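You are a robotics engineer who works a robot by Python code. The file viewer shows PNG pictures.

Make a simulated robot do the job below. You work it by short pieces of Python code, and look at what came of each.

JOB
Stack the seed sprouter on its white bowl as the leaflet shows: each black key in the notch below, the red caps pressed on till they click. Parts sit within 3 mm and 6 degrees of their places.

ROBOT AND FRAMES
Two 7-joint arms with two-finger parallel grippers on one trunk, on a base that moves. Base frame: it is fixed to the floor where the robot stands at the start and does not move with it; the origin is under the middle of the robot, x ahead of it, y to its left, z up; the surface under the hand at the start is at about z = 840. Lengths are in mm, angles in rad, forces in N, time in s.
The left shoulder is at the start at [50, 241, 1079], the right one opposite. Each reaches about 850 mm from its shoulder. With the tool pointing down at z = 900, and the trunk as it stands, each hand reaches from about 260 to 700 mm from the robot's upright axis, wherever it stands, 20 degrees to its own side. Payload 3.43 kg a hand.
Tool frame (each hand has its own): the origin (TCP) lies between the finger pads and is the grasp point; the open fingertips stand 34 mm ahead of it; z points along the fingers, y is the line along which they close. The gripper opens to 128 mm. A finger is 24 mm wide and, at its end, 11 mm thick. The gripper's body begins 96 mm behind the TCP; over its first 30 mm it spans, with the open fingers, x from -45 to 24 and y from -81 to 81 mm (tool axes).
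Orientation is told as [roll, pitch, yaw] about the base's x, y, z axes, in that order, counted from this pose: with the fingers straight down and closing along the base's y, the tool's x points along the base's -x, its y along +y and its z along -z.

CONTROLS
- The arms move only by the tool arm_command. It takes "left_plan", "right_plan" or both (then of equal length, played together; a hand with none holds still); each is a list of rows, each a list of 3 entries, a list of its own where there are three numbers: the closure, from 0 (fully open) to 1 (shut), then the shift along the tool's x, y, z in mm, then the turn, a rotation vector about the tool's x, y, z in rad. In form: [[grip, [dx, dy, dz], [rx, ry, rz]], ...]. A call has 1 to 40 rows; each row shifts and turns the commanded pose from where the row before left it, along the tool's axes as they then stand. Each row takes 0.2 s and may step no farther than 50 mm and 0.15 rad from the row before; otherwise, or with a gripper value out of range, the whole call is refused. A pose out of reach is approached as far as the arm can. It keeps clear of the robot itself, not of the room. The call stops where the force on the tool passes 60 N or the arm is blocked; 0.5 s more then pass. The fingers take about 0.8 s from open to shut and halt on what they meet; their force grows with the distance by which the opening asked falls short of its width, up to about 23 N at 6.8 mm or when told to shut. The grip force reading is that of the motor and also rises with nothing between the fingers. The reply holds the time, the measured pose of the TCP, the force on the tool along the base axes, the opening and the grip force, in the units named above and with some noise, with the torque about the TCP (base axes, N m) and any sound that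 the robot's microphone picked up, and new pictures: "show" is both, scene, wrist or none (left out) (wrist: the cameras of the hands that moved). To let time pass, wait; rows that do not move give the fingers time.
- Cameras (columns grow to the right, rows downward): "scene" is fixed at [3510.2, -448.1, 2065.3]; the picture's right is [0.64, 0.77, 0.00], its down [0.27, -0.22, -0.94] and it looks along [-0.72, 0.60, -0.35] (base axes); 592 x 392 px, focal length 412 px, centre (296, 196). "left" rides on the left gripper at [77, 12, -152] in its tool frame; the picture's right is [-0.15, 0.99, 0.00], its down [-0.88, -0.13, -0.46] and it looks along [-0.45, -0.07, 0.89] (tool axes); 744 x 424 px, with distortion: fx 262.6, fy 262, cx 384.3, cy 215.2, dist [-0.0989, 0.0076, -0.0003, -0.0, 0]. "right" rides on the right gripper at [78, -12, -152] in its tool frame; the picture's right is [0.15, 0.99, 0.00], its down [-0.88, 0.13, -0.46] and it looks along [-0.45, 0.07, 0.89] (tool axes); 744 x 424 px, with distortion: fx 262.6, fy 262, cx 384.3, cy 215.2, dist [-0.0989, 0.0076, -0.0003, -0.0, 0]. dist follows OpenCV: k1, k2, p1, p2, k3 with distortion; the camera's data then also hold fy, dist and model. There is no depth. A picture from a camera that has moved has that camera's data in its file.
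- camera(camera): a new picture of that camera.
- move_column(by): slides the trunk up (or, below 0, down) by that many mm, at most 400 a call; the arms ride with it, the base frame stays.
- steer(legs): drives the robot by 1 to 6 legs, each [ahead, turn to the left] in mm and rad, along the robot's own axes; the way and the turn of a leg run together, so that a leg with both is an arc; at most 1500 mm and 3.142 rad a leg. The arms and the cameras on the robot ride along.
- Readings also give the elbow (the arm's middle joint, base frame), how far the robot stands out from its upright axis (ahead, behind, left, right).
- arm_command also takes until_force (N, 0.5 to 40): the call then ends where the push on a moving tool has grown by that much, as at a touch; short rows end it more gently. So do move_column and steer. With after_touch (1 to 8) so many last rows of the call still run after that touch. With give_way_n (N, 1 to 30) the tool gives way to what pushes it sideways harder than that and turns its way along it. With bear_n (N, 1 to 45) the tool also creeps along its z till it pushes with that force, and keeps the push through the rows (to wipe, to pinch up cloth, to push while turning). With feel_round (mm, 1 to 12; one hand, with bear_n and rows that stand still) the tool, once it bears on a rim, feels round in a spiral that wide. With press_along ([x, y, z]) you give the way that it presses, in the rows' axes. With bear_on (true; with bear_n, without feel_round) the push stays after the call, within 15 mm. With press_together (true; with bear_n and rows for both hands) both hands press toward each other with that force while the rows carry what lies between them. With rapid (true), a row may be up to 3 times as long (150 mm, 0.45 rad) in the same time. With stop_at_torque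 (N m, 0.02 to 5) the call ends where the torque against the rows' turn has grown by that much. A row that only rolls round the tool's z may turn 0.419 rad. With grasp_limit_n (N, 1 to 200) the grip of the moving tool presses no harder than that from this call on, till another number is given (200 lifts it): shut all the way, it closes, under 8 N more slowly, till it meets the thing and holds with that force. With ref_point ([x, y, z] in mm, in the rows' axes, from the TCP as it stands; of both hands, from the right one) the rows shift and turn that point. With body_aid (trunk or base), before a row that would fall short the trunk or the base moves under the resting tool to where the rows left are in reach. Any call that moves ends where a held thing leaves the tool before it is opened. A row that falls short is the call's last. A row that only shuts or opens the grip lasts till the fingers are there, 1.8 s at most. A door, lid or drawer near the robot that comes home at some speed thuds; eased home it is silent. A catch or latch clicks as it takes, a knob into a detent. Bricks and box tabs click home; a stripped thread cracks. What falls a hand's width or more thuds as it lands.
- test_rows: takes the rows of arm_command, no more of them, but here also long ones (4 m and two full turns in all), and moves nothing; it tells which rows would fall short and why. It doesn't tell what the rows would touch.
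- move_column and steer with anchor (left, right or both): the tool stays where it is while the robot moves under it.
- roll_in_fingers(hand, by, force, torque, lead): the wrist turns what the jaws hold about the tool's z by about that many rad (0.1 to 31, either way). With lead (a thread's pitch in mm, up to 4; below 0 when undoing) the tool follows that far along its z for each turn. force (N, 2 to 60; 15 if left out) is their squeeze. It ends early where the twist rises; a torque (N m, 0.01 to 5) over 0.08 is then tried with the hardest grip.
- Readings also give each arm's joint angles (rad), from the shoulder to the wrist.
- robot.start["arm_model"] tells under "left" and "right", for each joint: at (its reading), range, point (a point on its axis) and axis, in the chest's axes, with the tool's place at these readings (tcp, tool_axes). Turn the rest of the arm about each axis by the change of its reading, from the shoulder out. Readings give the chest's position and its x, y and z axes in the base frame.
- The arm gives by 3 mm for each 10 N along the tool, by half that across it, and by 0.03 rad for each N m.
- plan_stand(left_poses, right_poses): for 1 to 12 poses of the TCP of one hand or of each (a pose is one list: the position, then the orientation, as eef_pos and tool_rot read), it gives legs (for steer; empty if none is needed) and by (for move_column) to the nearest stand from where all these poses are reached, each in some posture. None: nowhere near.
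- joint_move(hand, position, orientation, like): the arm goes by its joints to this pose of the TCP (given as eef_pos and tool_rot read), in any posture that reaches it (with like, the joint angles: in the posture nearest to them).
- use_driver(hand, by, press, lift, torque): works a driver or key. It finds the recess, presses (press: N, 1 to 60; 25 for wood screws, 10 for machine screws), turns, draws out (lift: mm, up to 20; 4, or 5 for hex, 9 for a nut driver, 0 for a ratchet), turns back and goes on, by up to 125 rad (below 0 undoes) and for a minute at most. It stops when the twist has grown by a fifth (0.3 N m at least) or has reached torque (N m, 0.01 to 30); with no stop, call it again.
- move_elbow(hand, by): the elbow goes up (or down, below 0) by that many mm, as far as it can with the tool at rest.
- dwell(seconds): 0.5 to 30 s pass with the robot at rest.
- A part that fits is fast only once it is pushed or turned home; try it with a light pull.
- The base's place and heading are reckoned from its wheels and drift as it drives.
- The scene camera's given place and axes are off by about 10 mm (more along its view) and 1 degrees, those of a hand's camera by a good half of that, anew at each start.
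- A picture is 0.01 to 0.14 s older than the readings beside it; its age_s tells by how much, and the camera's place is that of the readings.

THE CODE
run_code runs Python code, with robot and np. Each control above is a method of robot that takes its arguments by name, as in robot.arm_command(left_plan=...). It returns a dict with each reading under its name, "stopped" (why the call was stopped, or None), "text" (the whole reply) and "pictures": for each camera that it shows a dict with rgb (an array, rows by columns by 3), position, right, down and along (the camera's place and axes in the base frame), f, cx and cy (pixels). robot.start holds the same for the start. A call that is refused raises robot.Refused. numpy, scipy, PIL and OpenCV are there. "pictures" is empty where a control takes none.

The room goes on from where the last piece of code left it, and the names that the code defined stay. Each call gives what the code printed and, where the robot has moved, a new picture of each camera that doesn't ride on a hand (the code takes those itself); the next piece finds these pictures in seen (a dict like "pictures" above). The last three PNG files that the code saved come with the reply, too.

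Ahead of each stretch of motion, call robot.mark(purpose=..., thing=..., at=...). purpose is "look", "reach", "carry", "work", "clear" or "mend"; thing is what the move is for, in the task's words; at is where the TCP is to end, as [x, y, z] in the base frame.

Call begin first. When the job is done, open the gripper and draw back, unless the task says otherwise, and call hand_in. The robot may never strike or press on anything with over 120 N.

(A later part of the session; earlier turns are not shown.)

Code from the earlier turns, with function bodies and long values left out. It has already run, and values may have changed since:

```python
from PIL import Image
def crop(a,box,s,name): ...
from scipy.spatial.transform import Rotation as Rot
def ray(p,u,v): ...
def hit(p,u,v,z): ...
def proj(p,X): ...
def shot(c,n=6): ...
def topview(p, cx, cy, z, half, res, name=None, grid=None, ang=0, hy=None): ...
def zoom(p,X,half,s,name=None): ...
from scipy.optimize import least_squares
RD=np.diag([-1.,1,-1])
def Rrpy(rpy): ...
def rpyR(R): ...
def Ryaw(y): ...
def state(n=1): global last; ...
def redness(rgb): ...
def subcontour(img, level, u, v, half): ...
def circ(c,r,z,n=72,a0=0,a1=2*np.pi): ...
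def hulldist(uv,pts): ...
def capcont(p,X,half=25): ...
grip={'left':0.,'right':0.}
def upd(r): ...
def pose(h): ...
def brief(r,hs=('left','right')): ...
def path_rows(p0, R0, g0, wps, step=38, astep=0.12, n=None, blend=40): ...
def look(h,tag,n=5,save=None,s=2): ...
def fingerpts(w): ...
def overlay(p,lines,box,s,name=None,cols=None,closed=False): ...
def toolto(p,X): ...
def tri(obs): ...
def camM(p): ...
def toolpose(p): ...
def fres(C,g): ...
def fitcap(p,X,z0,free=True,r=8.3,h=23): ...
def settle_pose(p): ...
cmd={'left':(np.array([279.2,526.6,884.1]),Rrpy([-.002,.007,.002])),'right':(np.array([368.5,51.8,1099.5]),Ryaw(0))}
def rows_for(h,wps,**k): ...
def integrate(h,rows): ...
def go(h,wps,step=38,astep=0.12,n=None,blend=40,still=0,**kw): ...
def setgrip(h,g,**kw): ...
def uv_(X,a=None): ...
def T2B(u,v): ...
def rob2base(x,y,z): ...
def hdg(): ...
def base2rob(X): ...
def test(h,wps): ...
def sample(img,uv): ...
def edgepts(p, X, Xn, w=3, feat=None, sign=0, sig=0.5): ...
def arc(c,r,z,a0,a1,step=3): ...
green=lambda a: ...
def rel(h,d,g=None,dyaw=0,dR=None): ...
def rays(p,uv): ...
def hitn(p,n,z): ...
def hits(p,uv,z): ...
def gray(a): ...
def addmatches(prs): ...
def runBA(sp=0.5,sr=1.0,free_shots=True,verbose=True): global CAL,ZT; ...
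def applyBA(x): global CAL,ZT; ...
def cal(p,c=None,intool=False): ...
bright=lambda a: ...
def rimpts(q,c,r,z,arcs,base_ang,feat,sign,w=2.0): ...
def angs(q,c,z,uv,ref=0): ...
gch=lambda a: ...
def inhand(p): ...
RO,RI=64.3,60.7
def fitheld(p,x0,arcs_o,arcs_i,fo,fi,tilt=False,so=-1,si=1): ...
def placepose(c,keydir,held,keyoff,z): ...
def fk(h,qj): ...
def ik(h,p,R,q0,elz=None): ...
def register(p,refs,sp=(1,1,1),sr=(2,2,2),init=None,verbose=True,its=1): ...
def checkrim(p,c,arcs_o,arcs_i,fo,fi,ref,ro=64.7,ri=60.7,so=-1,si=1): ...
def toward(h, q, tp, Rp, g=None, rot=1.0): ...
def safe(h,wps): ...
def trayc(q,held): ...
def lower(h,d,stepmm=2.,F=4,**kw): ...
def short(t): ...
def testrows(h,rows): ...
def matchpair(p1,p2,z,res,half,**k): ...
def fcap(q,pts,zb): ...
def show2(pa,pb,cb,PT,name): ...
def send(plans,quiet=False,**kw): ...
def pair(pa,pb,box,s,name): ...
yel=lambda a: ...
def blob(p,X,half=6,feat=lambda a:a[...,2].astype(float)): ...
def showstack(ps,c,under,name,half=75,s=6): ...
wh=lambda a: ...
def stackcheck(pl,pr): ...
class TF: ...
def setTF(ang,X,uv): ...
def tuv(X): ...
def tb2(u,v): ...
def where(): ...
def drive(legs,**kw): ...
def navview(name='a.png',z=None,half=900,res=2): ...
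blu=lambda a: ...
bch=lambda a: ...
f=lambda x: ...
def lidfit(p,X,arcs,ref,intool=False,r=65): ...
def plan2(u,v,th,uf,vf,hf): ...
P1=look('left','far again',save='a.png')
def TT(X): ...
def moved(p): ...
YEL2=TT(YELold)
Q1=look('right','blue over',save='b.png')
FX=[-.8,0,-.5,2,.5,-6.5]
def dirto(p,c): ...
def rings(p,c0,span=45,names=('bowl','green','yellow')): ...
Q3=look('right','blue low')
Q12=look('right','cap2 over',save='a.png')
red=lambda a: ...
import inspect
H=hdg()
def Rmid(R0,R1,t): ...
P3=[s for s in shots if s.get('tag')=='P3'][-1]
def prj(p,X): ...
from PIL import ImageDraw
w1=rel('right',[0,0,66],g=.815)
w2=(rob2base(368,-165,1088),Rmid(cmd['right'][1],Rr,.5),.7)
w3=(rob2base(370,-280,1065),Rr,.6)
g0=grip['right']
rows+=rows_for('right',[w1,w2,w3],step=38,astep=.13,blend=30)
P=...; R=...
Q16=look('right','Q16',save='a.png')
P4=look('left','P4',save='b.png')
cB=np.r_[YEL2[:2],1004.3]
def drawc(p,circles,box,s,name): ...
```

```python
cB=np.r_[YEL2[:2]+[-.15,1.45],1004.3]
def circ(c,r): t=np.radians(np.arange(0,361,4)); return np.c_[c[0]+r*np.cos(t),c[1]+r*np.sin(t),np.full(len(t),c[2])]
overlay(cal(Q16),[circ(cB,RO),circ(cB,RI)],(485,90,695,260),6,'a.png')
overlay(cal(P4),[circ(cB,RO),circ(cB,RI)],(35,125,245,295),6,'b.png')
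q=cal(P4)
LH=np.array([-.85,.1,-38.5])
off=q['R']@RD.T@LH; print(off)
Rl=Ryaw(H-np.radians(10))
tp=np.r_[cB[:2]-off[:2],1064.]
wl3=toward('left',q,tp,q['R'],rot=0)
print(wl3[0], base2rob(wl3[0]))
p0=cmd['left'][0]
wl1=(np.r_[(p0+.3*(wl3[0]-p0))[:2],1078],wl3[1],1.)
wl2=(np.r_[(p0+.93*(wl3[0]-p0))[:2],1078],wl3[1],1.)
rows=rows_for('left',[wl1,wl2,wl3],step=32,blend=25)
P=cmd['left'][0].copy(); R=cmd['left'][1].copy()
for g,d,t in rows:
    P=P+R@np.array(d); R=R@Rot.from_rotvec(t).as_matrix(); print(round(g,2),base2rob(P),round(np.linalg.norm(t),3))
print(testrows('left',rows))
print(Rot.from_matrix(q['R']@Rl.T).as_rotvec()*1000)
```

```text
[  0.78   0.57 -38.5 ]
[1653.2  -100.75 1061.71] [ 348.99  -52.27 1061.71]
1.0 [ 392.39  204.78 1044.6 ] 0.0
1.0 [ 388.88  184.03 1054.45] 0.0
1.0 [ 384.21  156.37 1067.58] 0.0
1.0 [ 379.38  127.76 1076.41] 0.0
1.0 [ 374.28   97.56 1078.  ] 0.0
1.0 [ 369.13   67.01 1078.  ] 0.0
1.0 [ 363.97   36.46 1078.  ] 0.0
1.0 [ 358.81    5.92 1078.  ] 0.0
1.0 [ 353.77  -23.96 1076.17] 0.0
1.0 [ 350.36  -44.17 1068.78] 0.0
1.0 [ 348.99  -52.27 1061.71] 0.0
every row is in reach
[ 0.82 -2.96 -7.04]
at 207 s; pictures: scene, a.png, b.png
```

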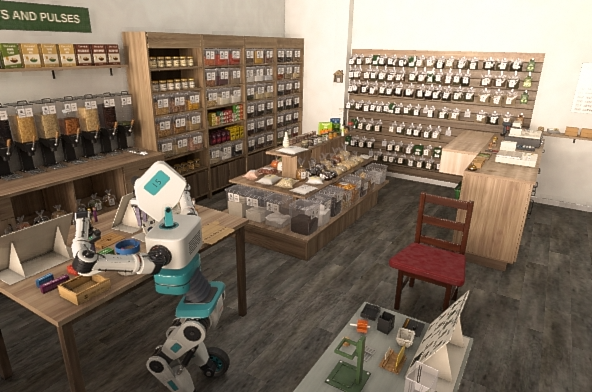

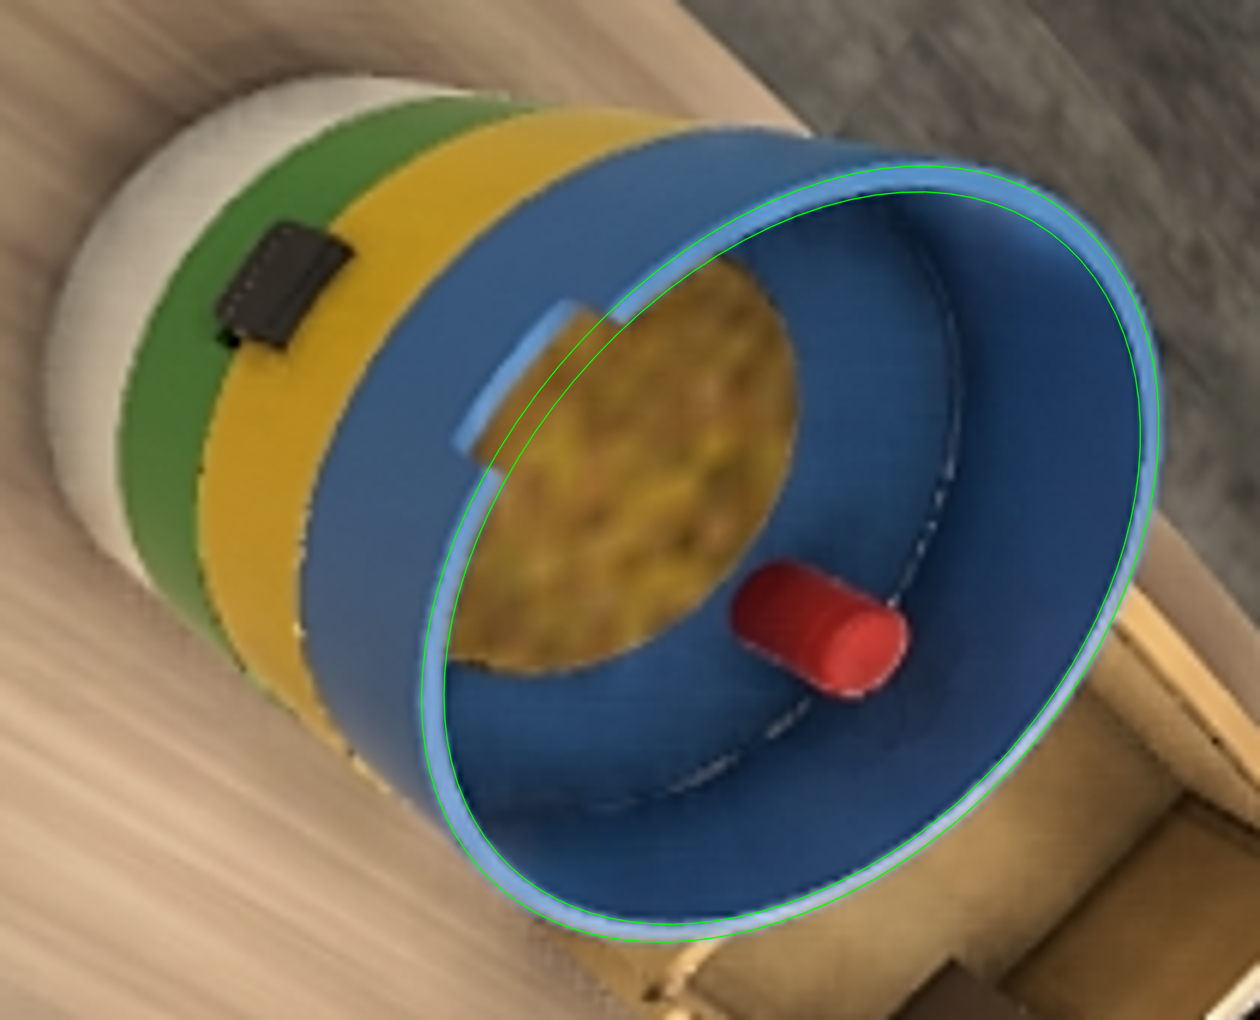

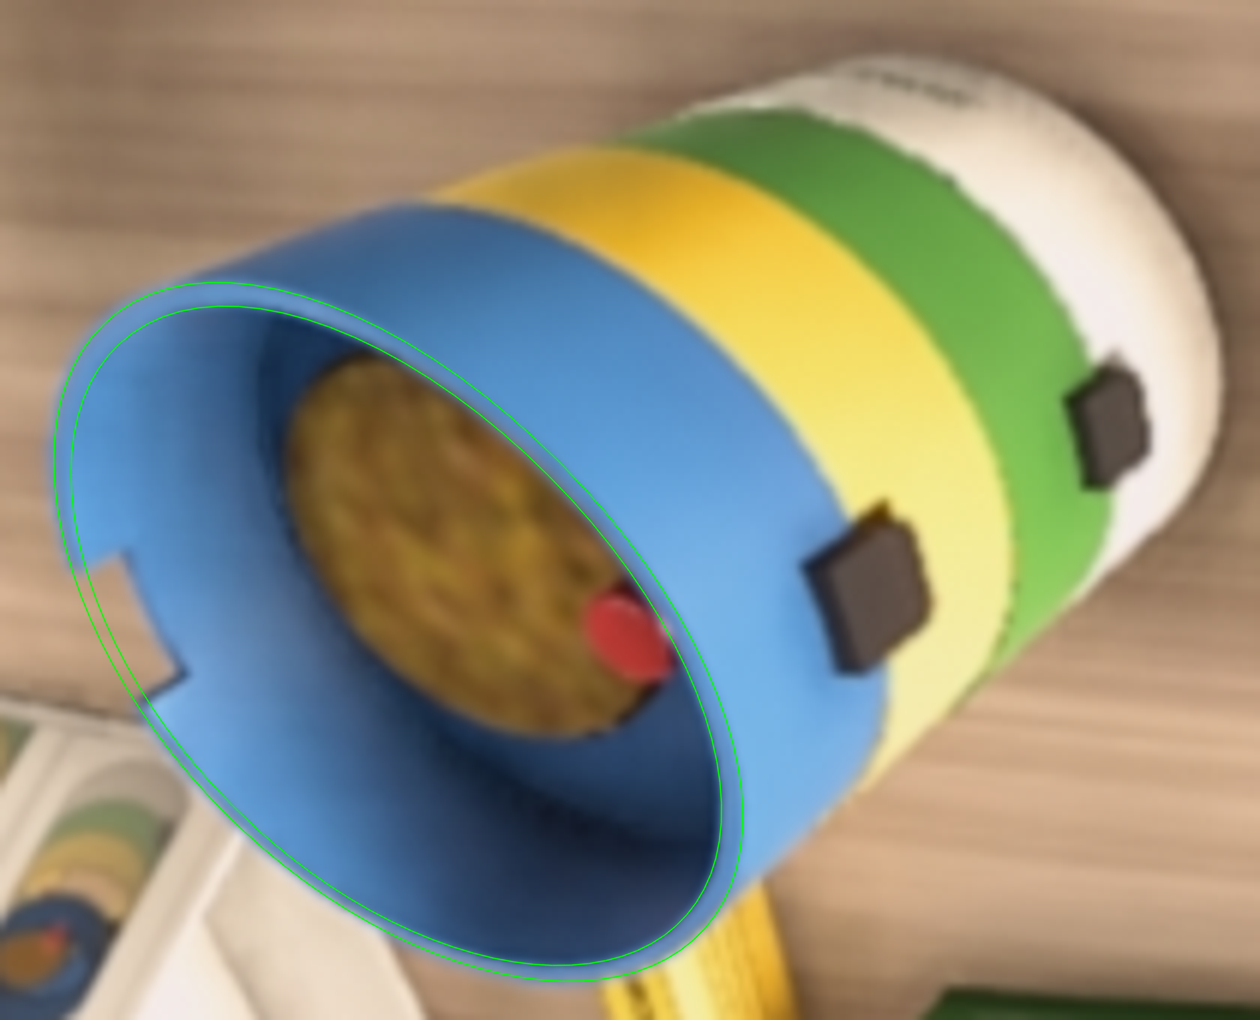

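```python
wl3=(wl3[0]+[0,0,1.5],wl3[1],1.)
rows=rows_for('left',[wl1,wl2,wl3],step=32,blend=25)
robot.mark(purpose='carry',thing='lid',at=wl3[0].tolist())
r=send({'left':rows})
P5=look('left','P5',save='a.png'); Q17=look('right','Q17',save='b.png')
```

```text
t 209.5 stopped None base [1891.7, 158.5, -2.165] out [417.0, 280.0, 298.0, 558.0] chest [1892.5, 158.7, 1077.5]
left eef_pos=[1650.8, -101.4, 1063.3] tool_rot=[0.002, 0.002, -2.342] wrist_force=[0.6, 0.2, -0.1] wrist_torque=[-0.02, 0.0, 0.0] width=24.2 grip_force=23.3 elbow=[1919.4, -231.7, 1250.2] joint angles=[2.164, 0.056, -1.517, 1.484, 2.159, -1.7, 1.307]
  > left joints allow a turn about the tool's z of: [4.363, -2.094]
at 210 s; pictures: scene, a.png, b.png
```

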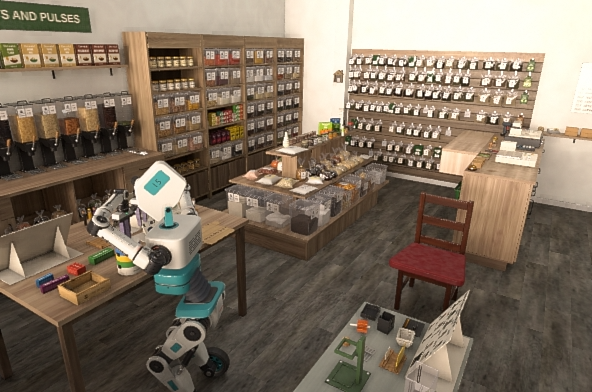

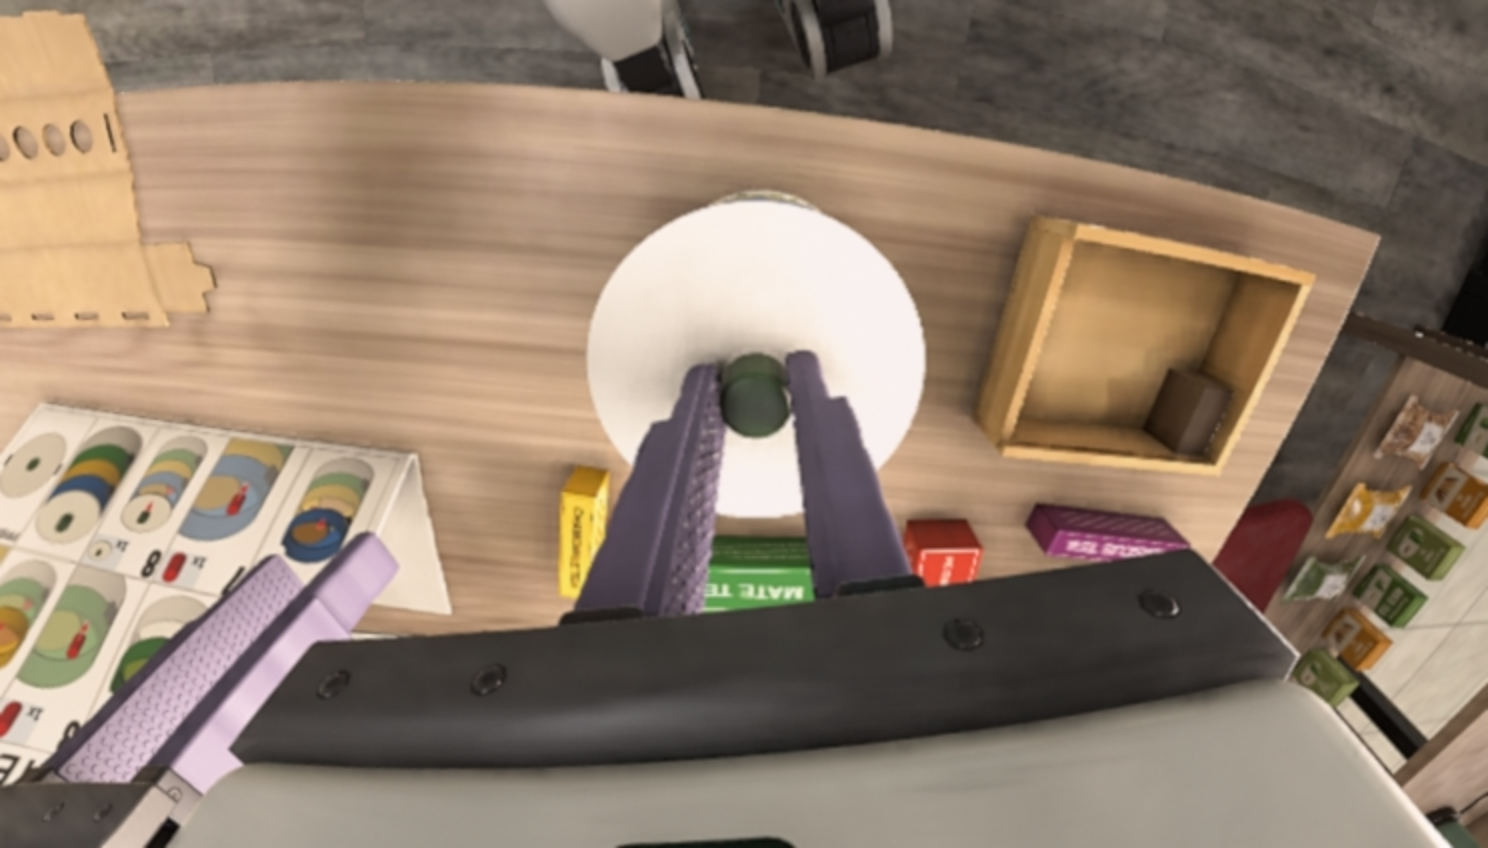

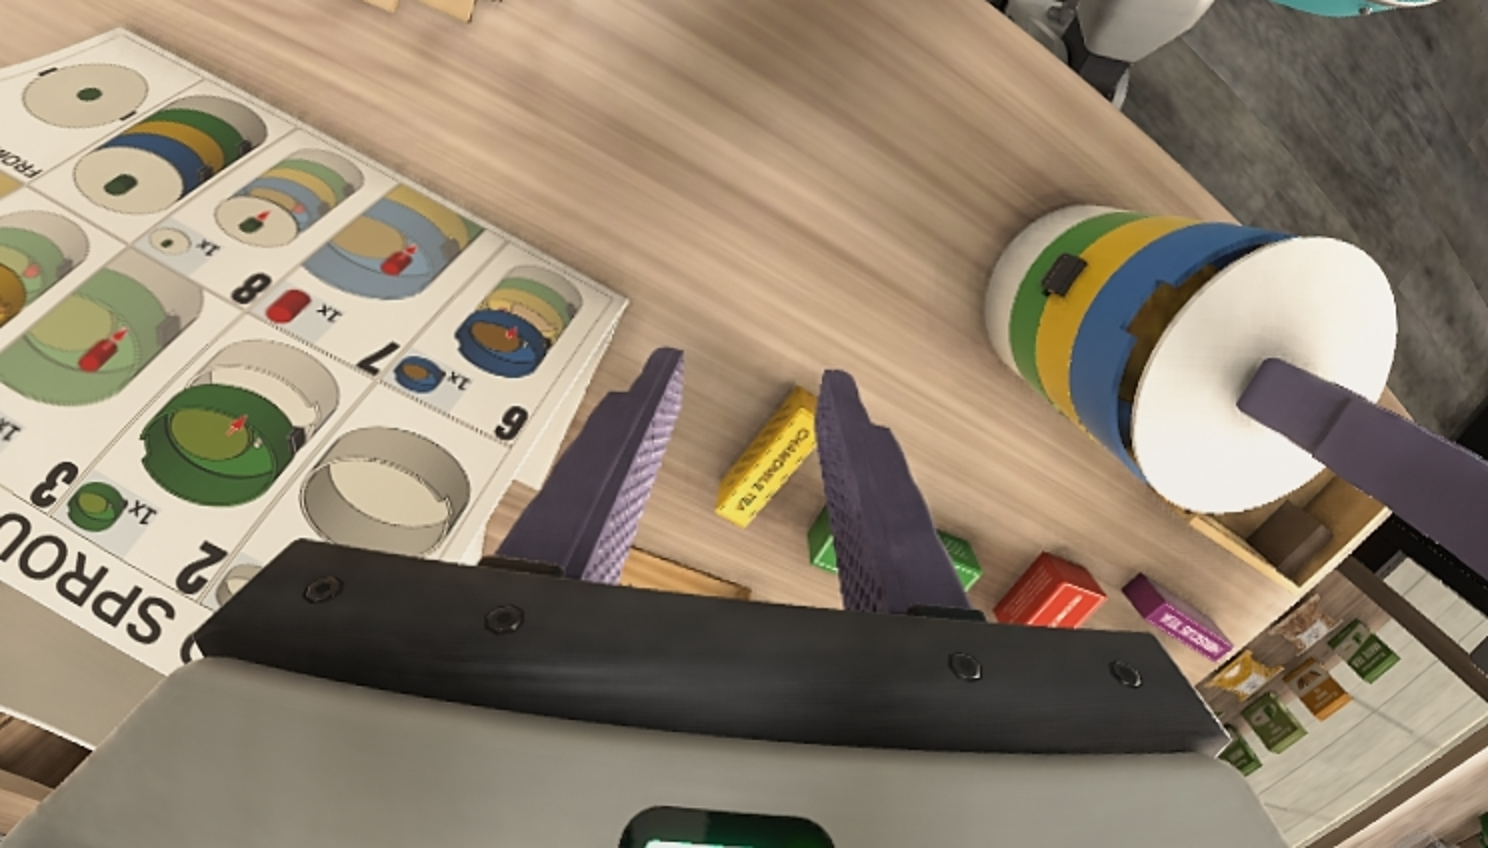

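```python
register(P5,[P1,P4,Q1,Q3,Q16],init=P4['fix'],its=2)
register(Q17,[Q16],init=Q16['fix'],sp=(.5,.5,.5),sr=(1,1,1))
q=cal(P5); L=q['tcp']+q['R']@RD.T@LH; print('lid by left',L,L[:2]-cB[:2],'tilt',Rot.from_matrix(q['R']@Rl.T).as_rotvec()*1000)
print(rings(Q17,YEL2,45,names=('bowl','green','yellow','blue')))
print('bowl by left',rings(P5,YEL2,20,names=('bowl',)))
qq=cal(Q17); a=dirto(Q17,L)
bl=lambda im: im[...,2]
uv=rimpts(qq,L,64.3,L[2],[(-120,135)],a,bl,-1,w=3)
X=hits(qq,uv,L[2]); 
s=least_squares(lambda y:np.linalg.norm(hits(qq,uv,y[2])[:,:2]-y[:2],axis=1)-64.3,L,loss='soft_l1',f_scale=.3); print('lid by right (z free)',s.x,s.x[:2]-cB[:2],np.std(s.fun))
s=least_squares(lambda y:np.linalg.norm(hits(qq,uv,L[2])[:,:2]-y[:2],axis=1)-y[2],[L[0],L[1],64.3],loss='soft_l1',f_scale=.3); print('lid by right (r free)',s.x,s.x[:2]-cB[:2],np.std(s.fun))
overlay(qq,[circ(L,64.3),circ(cB,RO)],(485,90,710,270),6,'a.png',cols=[(255,0,0),(0,255,0)])
# the rim of blue, by the same fit, in Q16
q6=cal(Q16); a=dirto(Q16,cB)
print(checkrim(Q16,cB,[(95,260)],[(-100,-25),(25,100)],blu,blu,a,RO,RI,so=-1,si=1))
```

```text
l P5 fix [-1.1  -0.13 -1.63  0.66  0.96 -5.61] +- [0.07 0.13 0.06 0.29 0.22 0.13] med 0.092 [(0, 25), (841, 109), (0, 25), (841, 83), (841, 82), (841, 82), (841, 133)]
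r Q17 fix [ 1.48  1.03  0.04  1.86 -0.48 -5.68] +- [0.05 0.1  0.05 0.26 0.14 0.1 ] med 0.09 [(0, 28), (841, 280)]
lid by left [1651.02 -100.38 1025.71] [1.57 1.74] tilt [ 0.18 -3.68 -6.42]
{'bowl': ([0.71, -0.48], 0.18), 'green': ([-1.2, 0.38], 0.09), 'yellow': ([-0.72, 1.23], 0.1), 'blue': ([-0.22, 1.53], 0.07)}
bowl by left {'bowl': ([1.08, -0.38], 0.21)}
lid by right (z free) [1649.23  -98.89 1025.64] [-0.22  3.22] 0.2544079468270528
lid by right (r free) [1649.17  -98.82   64.27] [-0.28  3.29] 0.2542992701653451
(array([0.58, 0.  ]), np.float64(0.25885019957248806))
at 210 s; pictures: a.png
```

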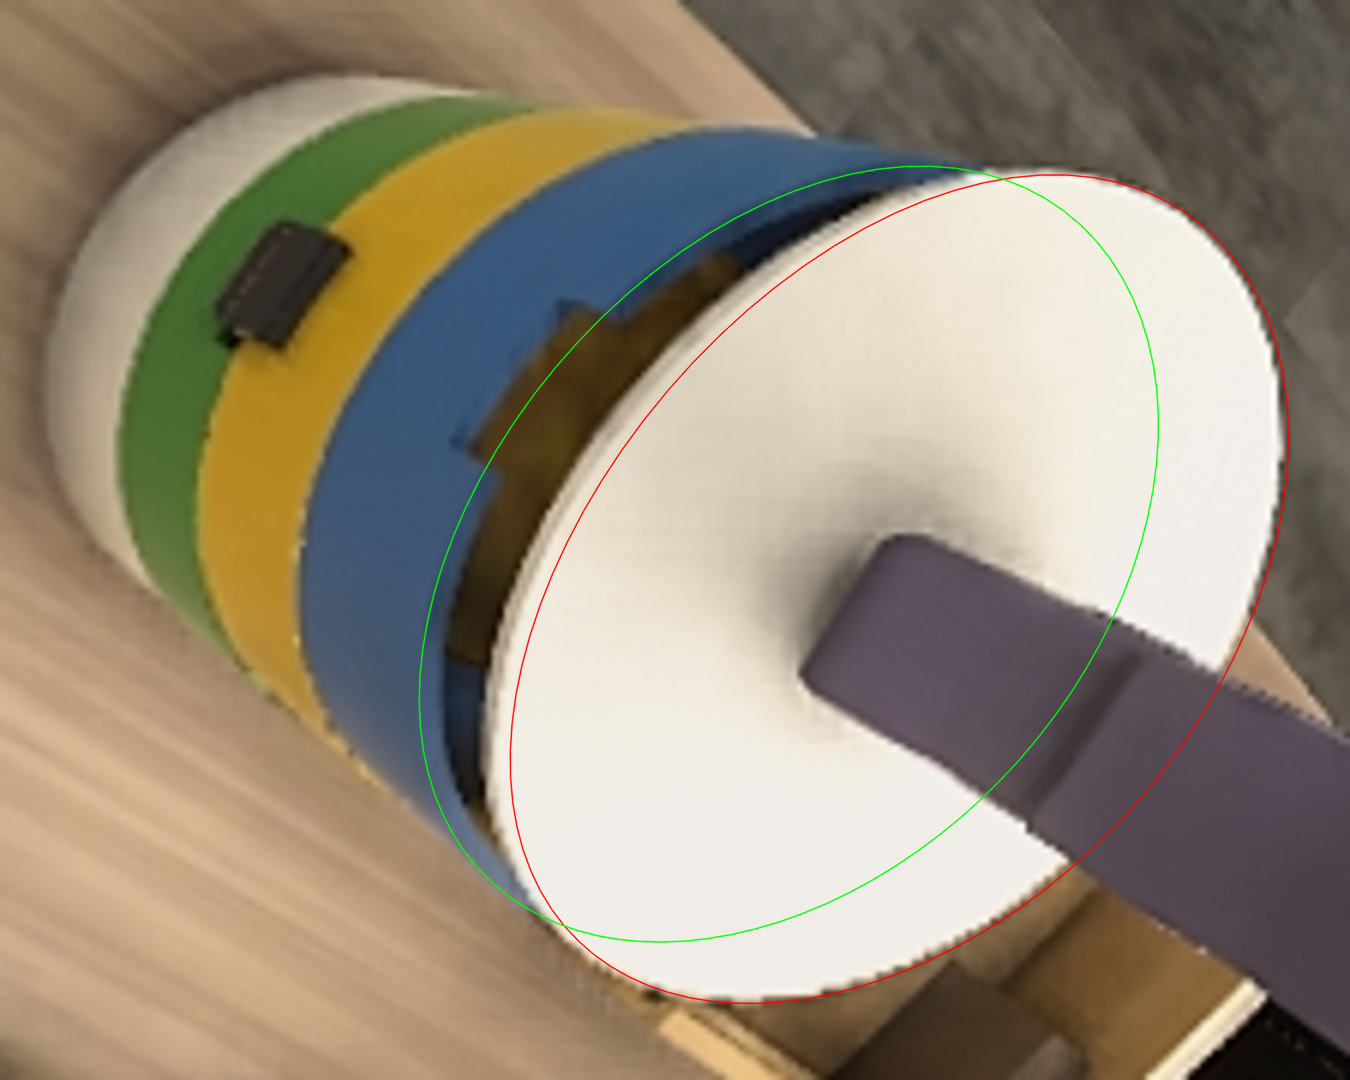

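```python
a=dirto(Q17,L)
uvn=rimpts(qq,np.r_[L[:2],L[2]-4],64.3,L[2]-4,[(-65,65)],a,bl,-1,w=3)
uvf=rimpts(qq,L,64.3,L[2],[(95,265)],a,bl,-1,w=2.5)
X=hits(qq,uvf,L[2]); rr=np.linalg.norm(X[:,:2]-L[:2],axis=1); uvf=uvf[abs(rr-64.3)<3.]
for th in (3,4,5):
    f=lambda y:np.r_[np.linalg.norm(hits(qq,uvn,L[2]-th)[:,:2]-y[:2],axis=1)-y[2],np.linalg.norm(hits(qq,uvf,L[2])[:,:2]-y[:2],axis=1)-y[2]]
    s=least_squares(f,[L[0],L[1],64.3],loss='soft_l1',f_scale=.3); print(th,s.x,s.x[:2]-cB[:2],np.median(abs(s.fun)))
f=lambda y:np.r_[np.linalg.norm(hits(qq,uvn,y[2]-y[3])[:,:2]-y[:2],axis=1)-64.3,np.linalg.norm(hits(qq,uvf,y[2])[:,:2]-y[:2],axis=1)-64.3]
s=least_squares(f,[L[0],L[1],L[2],4],loss='soft_l1',f_scale=.3); print(s.x,s.x[:2]-cB[:2],np.median(abs(s.fun)))
im=overlay(qq,[circ(s.x[:3],64.3),circ(s.x[:3]-[0,0,s.x[3]],64.3)],(485,90,710,270),6,None,cols=[(255,0,0),(0,255,0)])
Image.fromarray(im).save('a.png')
print(lidfit(P5,LH,[(-100,100)],np.pi,intool=True,r=64.3))
```

```text
3 [1649.5   -99.17   64.3 ] [0.05 2.94] 0.2931499960975543
4 [1649.8   -99.51   64.04] [0.35 2.6 ] 0.20647672098624525
5 [1650.1   -99.84   63.77] [0.65 2.27] 0.20705059810544668
[1651.28 -101.18 1024.22    4.95] [1.83 0.93] 0.2103209128149217
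(array([ -0.93,   0.18, -38.5 ]), np.float64(64.32001479771333), np.float64(0.35149332547685536))
at 210 s; pictures: a.png
```

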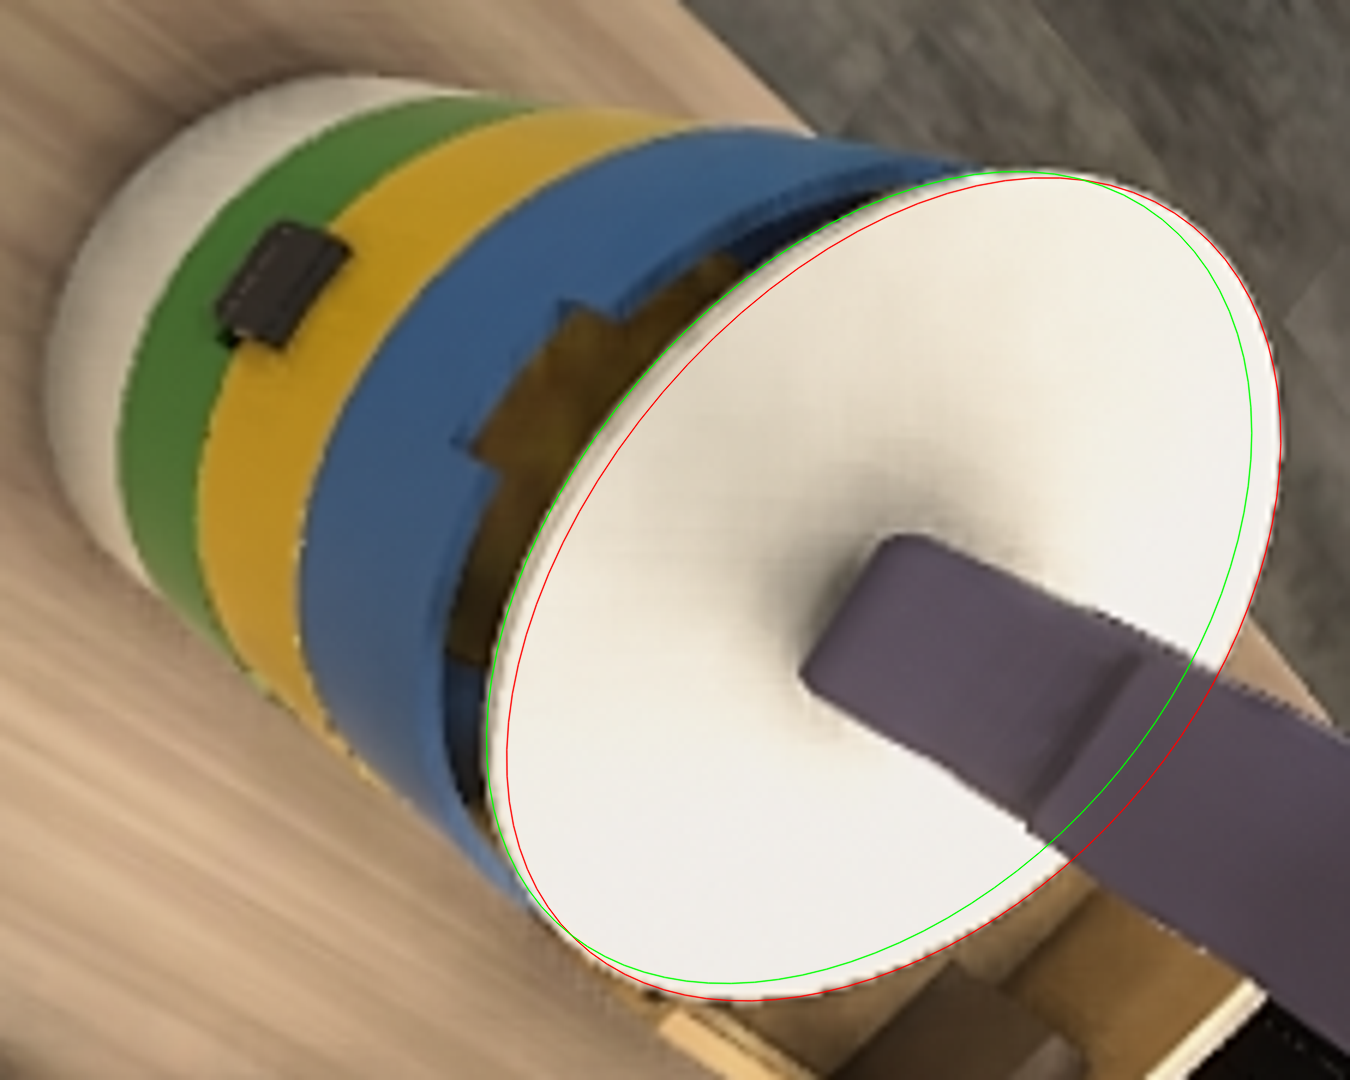

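```python
w=rel('left',[-1.2,-1.5,-7])
robot.mark(purpose='carry',thing='lid',at=(w[0]+[0,0,-10]).tolist())
go('left',[w],n=3)
def lidcheck(tag):
    p=look('left',tag+'l'); s_=look('right',tag+'r')
    register(p,[P1,P4,P5,Q1,Q16],init=P5['fix'],its=1); register(s_,[Q16,Q17],init=Q17['fix'],sp=(.5,.5,.5),sr=(1,1,1))
    q=cal(p); L=q['tcp']+q['R']@RD.T@LH; print('lid by left',L,L[:2]-cB[:2],'tilt',Rot.from_matrix(q['R']@Rl.T).as_rotvec()*1000)
    qq=cal(s_); a=dirto(s_,L)
    uvn=rimpts(qq,np.r_[L[:2],L[2]-4],64.3,L[2]-4,[(-65,65)],a,bl,-1,w=3)
    uvf=rimpts(qq,L,64.3,L[2],[(95,265)],a,bl,-1,w=2.5)
    X=hits(qq,uvf,L[2]); rr=np.linalg.norm(X[:,:2]-L[:2],axis=1); uvf=uvf[abs(rr-64.3)<3.]
    f=lambda y:np.r_[np.linalg.norm(hits(qq,uvn,L[2]-4.5)[:,:2]-y[:2],axis=1)-y[2],np.linalg.norm(hits(qq,uvf,L[2])[:,:2]-y[:2],axis=1)-y[2]]
    s=least_squares(f,[L[0],L[1],64.3],loss='soft_l1',f_scale=.3); print('right, z as left',s.x,s.x[:2]-cB[:2],np.median(abs(s.fun)))
    f=lambda y:np.r_[np.linalg.norm(hits(qq,uvn,y[2]-y[3])[:,:2]-y[:2],axis=1)-64.3,np.linalg.norm(hits(qq,uvf,y[2])[:,:2]-y[:2],axis=1)-64.3]
    s=least_squares(f,[L[0],L[1],L[2],4],loss='soft_l1',f_scale=.3); print('right, free',s.x,s.x[:2]-cB[:2],np.median(abs(s.fun)))
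    print(rings(s_,YEL2,45,names=('bowl','green','yellow','blue')))
    Image.fromarray(s_['rgb']).crop((485,90,710,270)).resize((1350,1080),Image.BICUBIC).save('a.png')
    return p,s_,L
P6,Q18,L=lidcheck('lid low')
```

```text
t 210.4 stopped None base [1891.7, 158.5, -2.165] out [417.0, 280.0, 299.0, 558.0] chest [1892.5, 158.6, 1077.4]
left eef_pos=[1649.4, -103.5, 1057.7] tool_rot=[0.0, 0.0, -2.342] wrist_force=[-0.5, 0.2, 0.0] wrist_torque=[0.0, 0.0, -0.01] width=24.2 grip_force=23.2 elbow=[1918.1, -228.5, 1247.8] joint angles=[2.15, 0.059, -1.524, 1.492, 2.147, -1.688, 1.307]
  > left joints allow a turn about the tool's z of: [4.363, -2.094]
l lid lowl fix [-1.78 -0.41 -0.93  0.42  0.49 -6.99] +- [0.05 0.09 0.04 0.17 0.14 0.08] med 0.151 [(0, 22), (841, 112), (0, 22), (841, 86), (0, 24), (841, 385), (841, 86), (841, 133)]
r lid lowr fix [ 1.45  0.93 -0.09  2.12 -0.56 -5.8 ] +- [0.03 0.06 0.03 0.16 0.09 0.06] med 0.021 [(0, 33), (841, 283), (0, 30), (841, 291)]
lid by left [1649.72 -102.63 1018.61] [ 0.27 -0.52] tilt [ 0.51 -2.05 -6.53]
right, z as left [1648.83 -102.16   63.87] [-0.62 -0.04] 0.16194173819079793
right, free [1649.72 -103.18 1017.41    4.4 ] [ 0.27 -1.07] 0.1697926625523678
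{'bowl': ([0.81, -0.46], 0.18), 'green': ([-1.18, 0.37], 0.07), 'yellow': ([-0.71, 1.18], 0.11), 'blue': ([-0.22, 1.5], 0.06)}
at 210 s; pictures: scene, a.png
```

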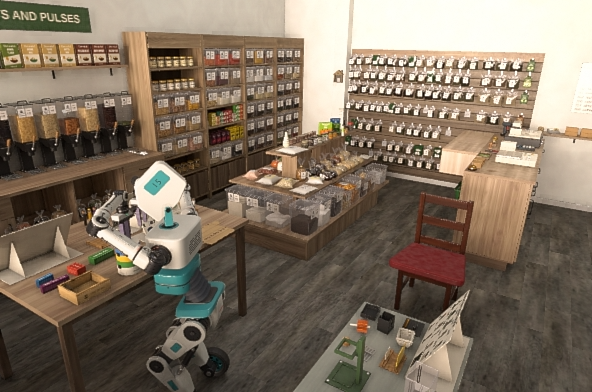

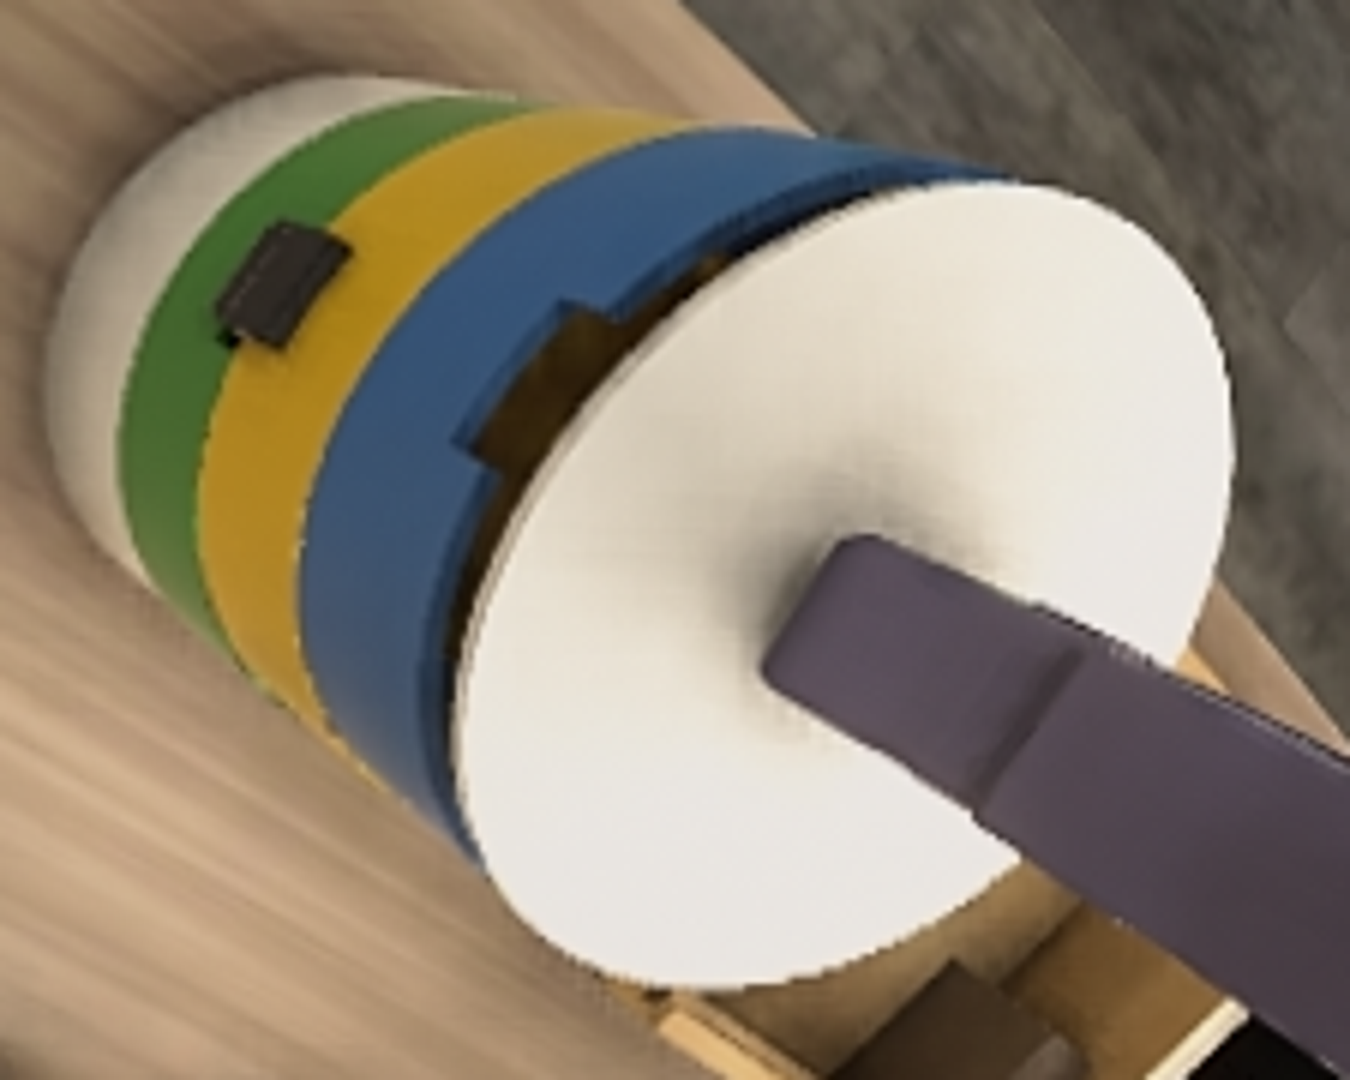

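```python
r=lower('left',15,stepmm=2.,F=4)
P7,Q19,L=lidcheck('lid seated')
```

```text
!! resync left [1652.   -102.25 1041.21]
t 212.6 stopped stopped in row 8 (left hand): the force on the tool changed by as much as was asked; the commanded pose now lies on the row's line, as far along as the tool got base [1891.7, 158.5, -2.165] out [417.0, 280.0, 300.0, 558.0] chest [1892.6, 158.7, 1077.4]
left eef_pos=[1651.4, -102.9, 1048.4] tool_rot=[-0.002, 0.0, -2.342] wrist_force=[0.4, 0.7, 1.5] wrist_torque=[0.01, 0.02, -0.03] width=24.2 grip_force=22.6 elbow=[1916.1, -238.6, 1245.5] joint angles=[2.135, 0.068, -1.531, 1.52, 2.133, -1.669, 1.319]
  > left joints allow a turn about the tool's z of: [4.363, -2.094]
  > stopped in row 8 (left hand): the force on the tool changed by as much as was asked; the commanded pose now lies on the row's line, as far along as the tool got
l lid seatedl fix [ 0.42 -0.04 -1.6  -0.19  0.1  -5.73] +- [0.05 0.09 0.04 0.18 0.15 0.09] med 0.154 [(0, 21), (841, 108), (0, 21), (841, 77), (0, 23), (841, 377), (841, 81), (841, 132)]
r lid seatedr fix [ 1.52  0.99 -0.07  2.02 -0.59 -5.74] +- [0.03 0.06 0.03 0.16 0.09 0.06] med 0.025 [(0, 38), (841, 288), (0, 30), (841, 287)]
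lid by left [1650.72 -103.22 1008.74] [ 1.27 -1.1 ] tilt [ 0.94 -0.07 -6.44]
right, z as left [1649.97 -102.84   63.76] [ 0.52 -0.72] 0.20022363988102398
right, free [1650.23 -103.13 1007.97    3.16] [ 0.78 -1.02] 0.1836750983195543
{'bowl': ([0.78, -0.45], 0.25), 'green': ([-1.2, 0.33], 0.09), 'yellow': ([-0.72, 1.17], 0.09), 'blue': ([-0.22, 1.42], 0.06)}
at 213 s; pictures: scene, a.png
```

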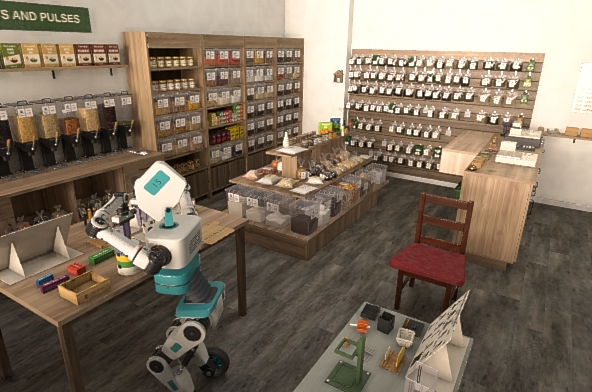

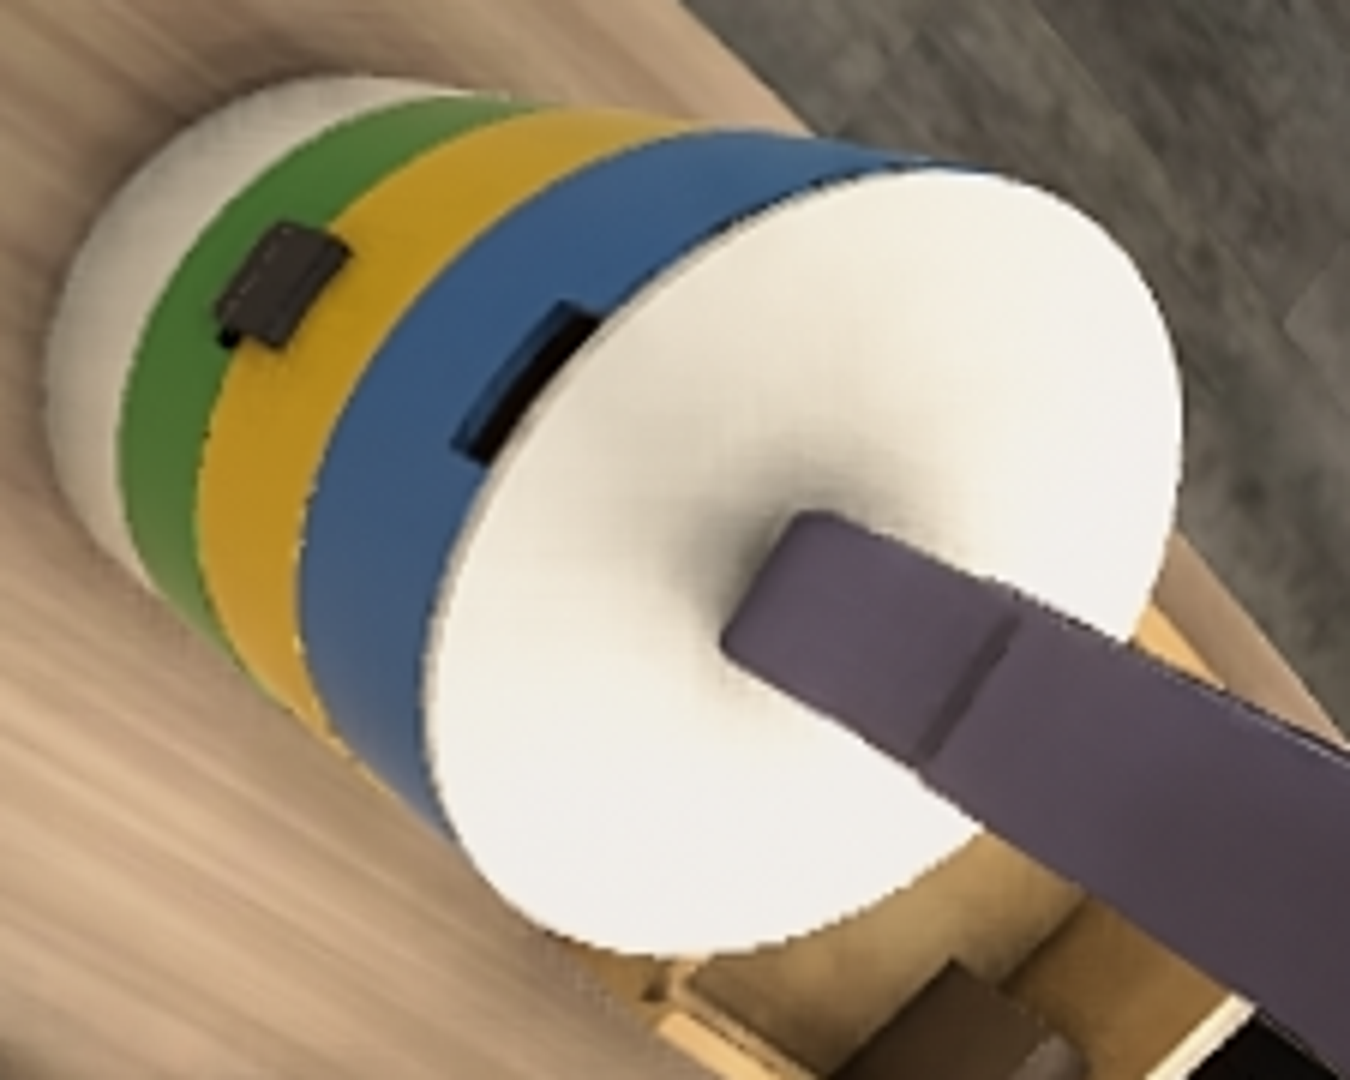

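```python
robot.mark(purpose='work',thing='lid',at=cmd['left'][0].tolist())
r=lower('left',9,stepmm=1.5,F=14)
P8,Q20,L=lidcheck('lid pressed')
```

```text
!! resync left [1651.4 -102.9 1039.4]
t 214.3 stopped stopped in row 6 (left hand): the force on the tool changed by as much as was asked; the commanded pose now lies on the row's line, as far along as the tool got base [1891.7, 158.5, -2.165] out [417.0, 280.0, 300.0, 558.0] chest [1892.7, 158.7, 1077.2]
left eef_pos=[1651.1, -102.7, 1048.4] tool_rot=[-0.002, 0.0, -2.342] wrist_force=[-0.3, 0.4, 1.2] wrist_torque=[0.04, 0.03, 0.01] width=24.2 grip_force=23.6 elbow=[1918.0, -235.8, 1242.9] joint angles=[2.131, 0.065, -1.527, 1.517, 2.131, -1.672, 1.319]
  > left joints allow a turn about the tool's z of: [4.363, -2.094]
  > stopped in row 6 (left hand): the force on the tool changed by as much as was asked; the commanded pose now lies on the row's line, as far along as the tool got
l lid pressedl fix [ 0.64 -0.15 -1.68  0.11  0.46 -5.26] +- [0.05 0.09 0.04 0.18 0.15 0.09] med 0.136 [(0, 21), (841, 108), (0, 21), (841, 75), (0, 21), (841, 377), (841, 82), (841, 129)]
r lid pressedr fix [ 1.52  1.   -0.14  2.11 -0.62 -5.86] +- [0.03 0.06 0.03 0.16 0.09 0.06] med 0.027 [(0, 38), (841, 289), (0, 30), (841, 286)]
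lid by left [1650.6  -103.05 1008.56] [ 1.14 -0.93] tilt [ 1.94 -0.73 -6.5 ]
right, z as left [1649.87 -102.72   63.84] [ 0.42 -0.6 ] 0.20497082339269923
right, free [1650.15 -103.03 1007.84    3.46] [ 0.69 -0.92] 0.15782673712368478
{'bowl': ([0.58, -0.58], 0.2), 'green': ([-1.2, 0.39], 0.09), 'yellow': ([-0.74, 1.17], 0.07), 'blue': ([-0.21, 1.36], 0.1)}
at 214 s; pictures: scene, a.png
```

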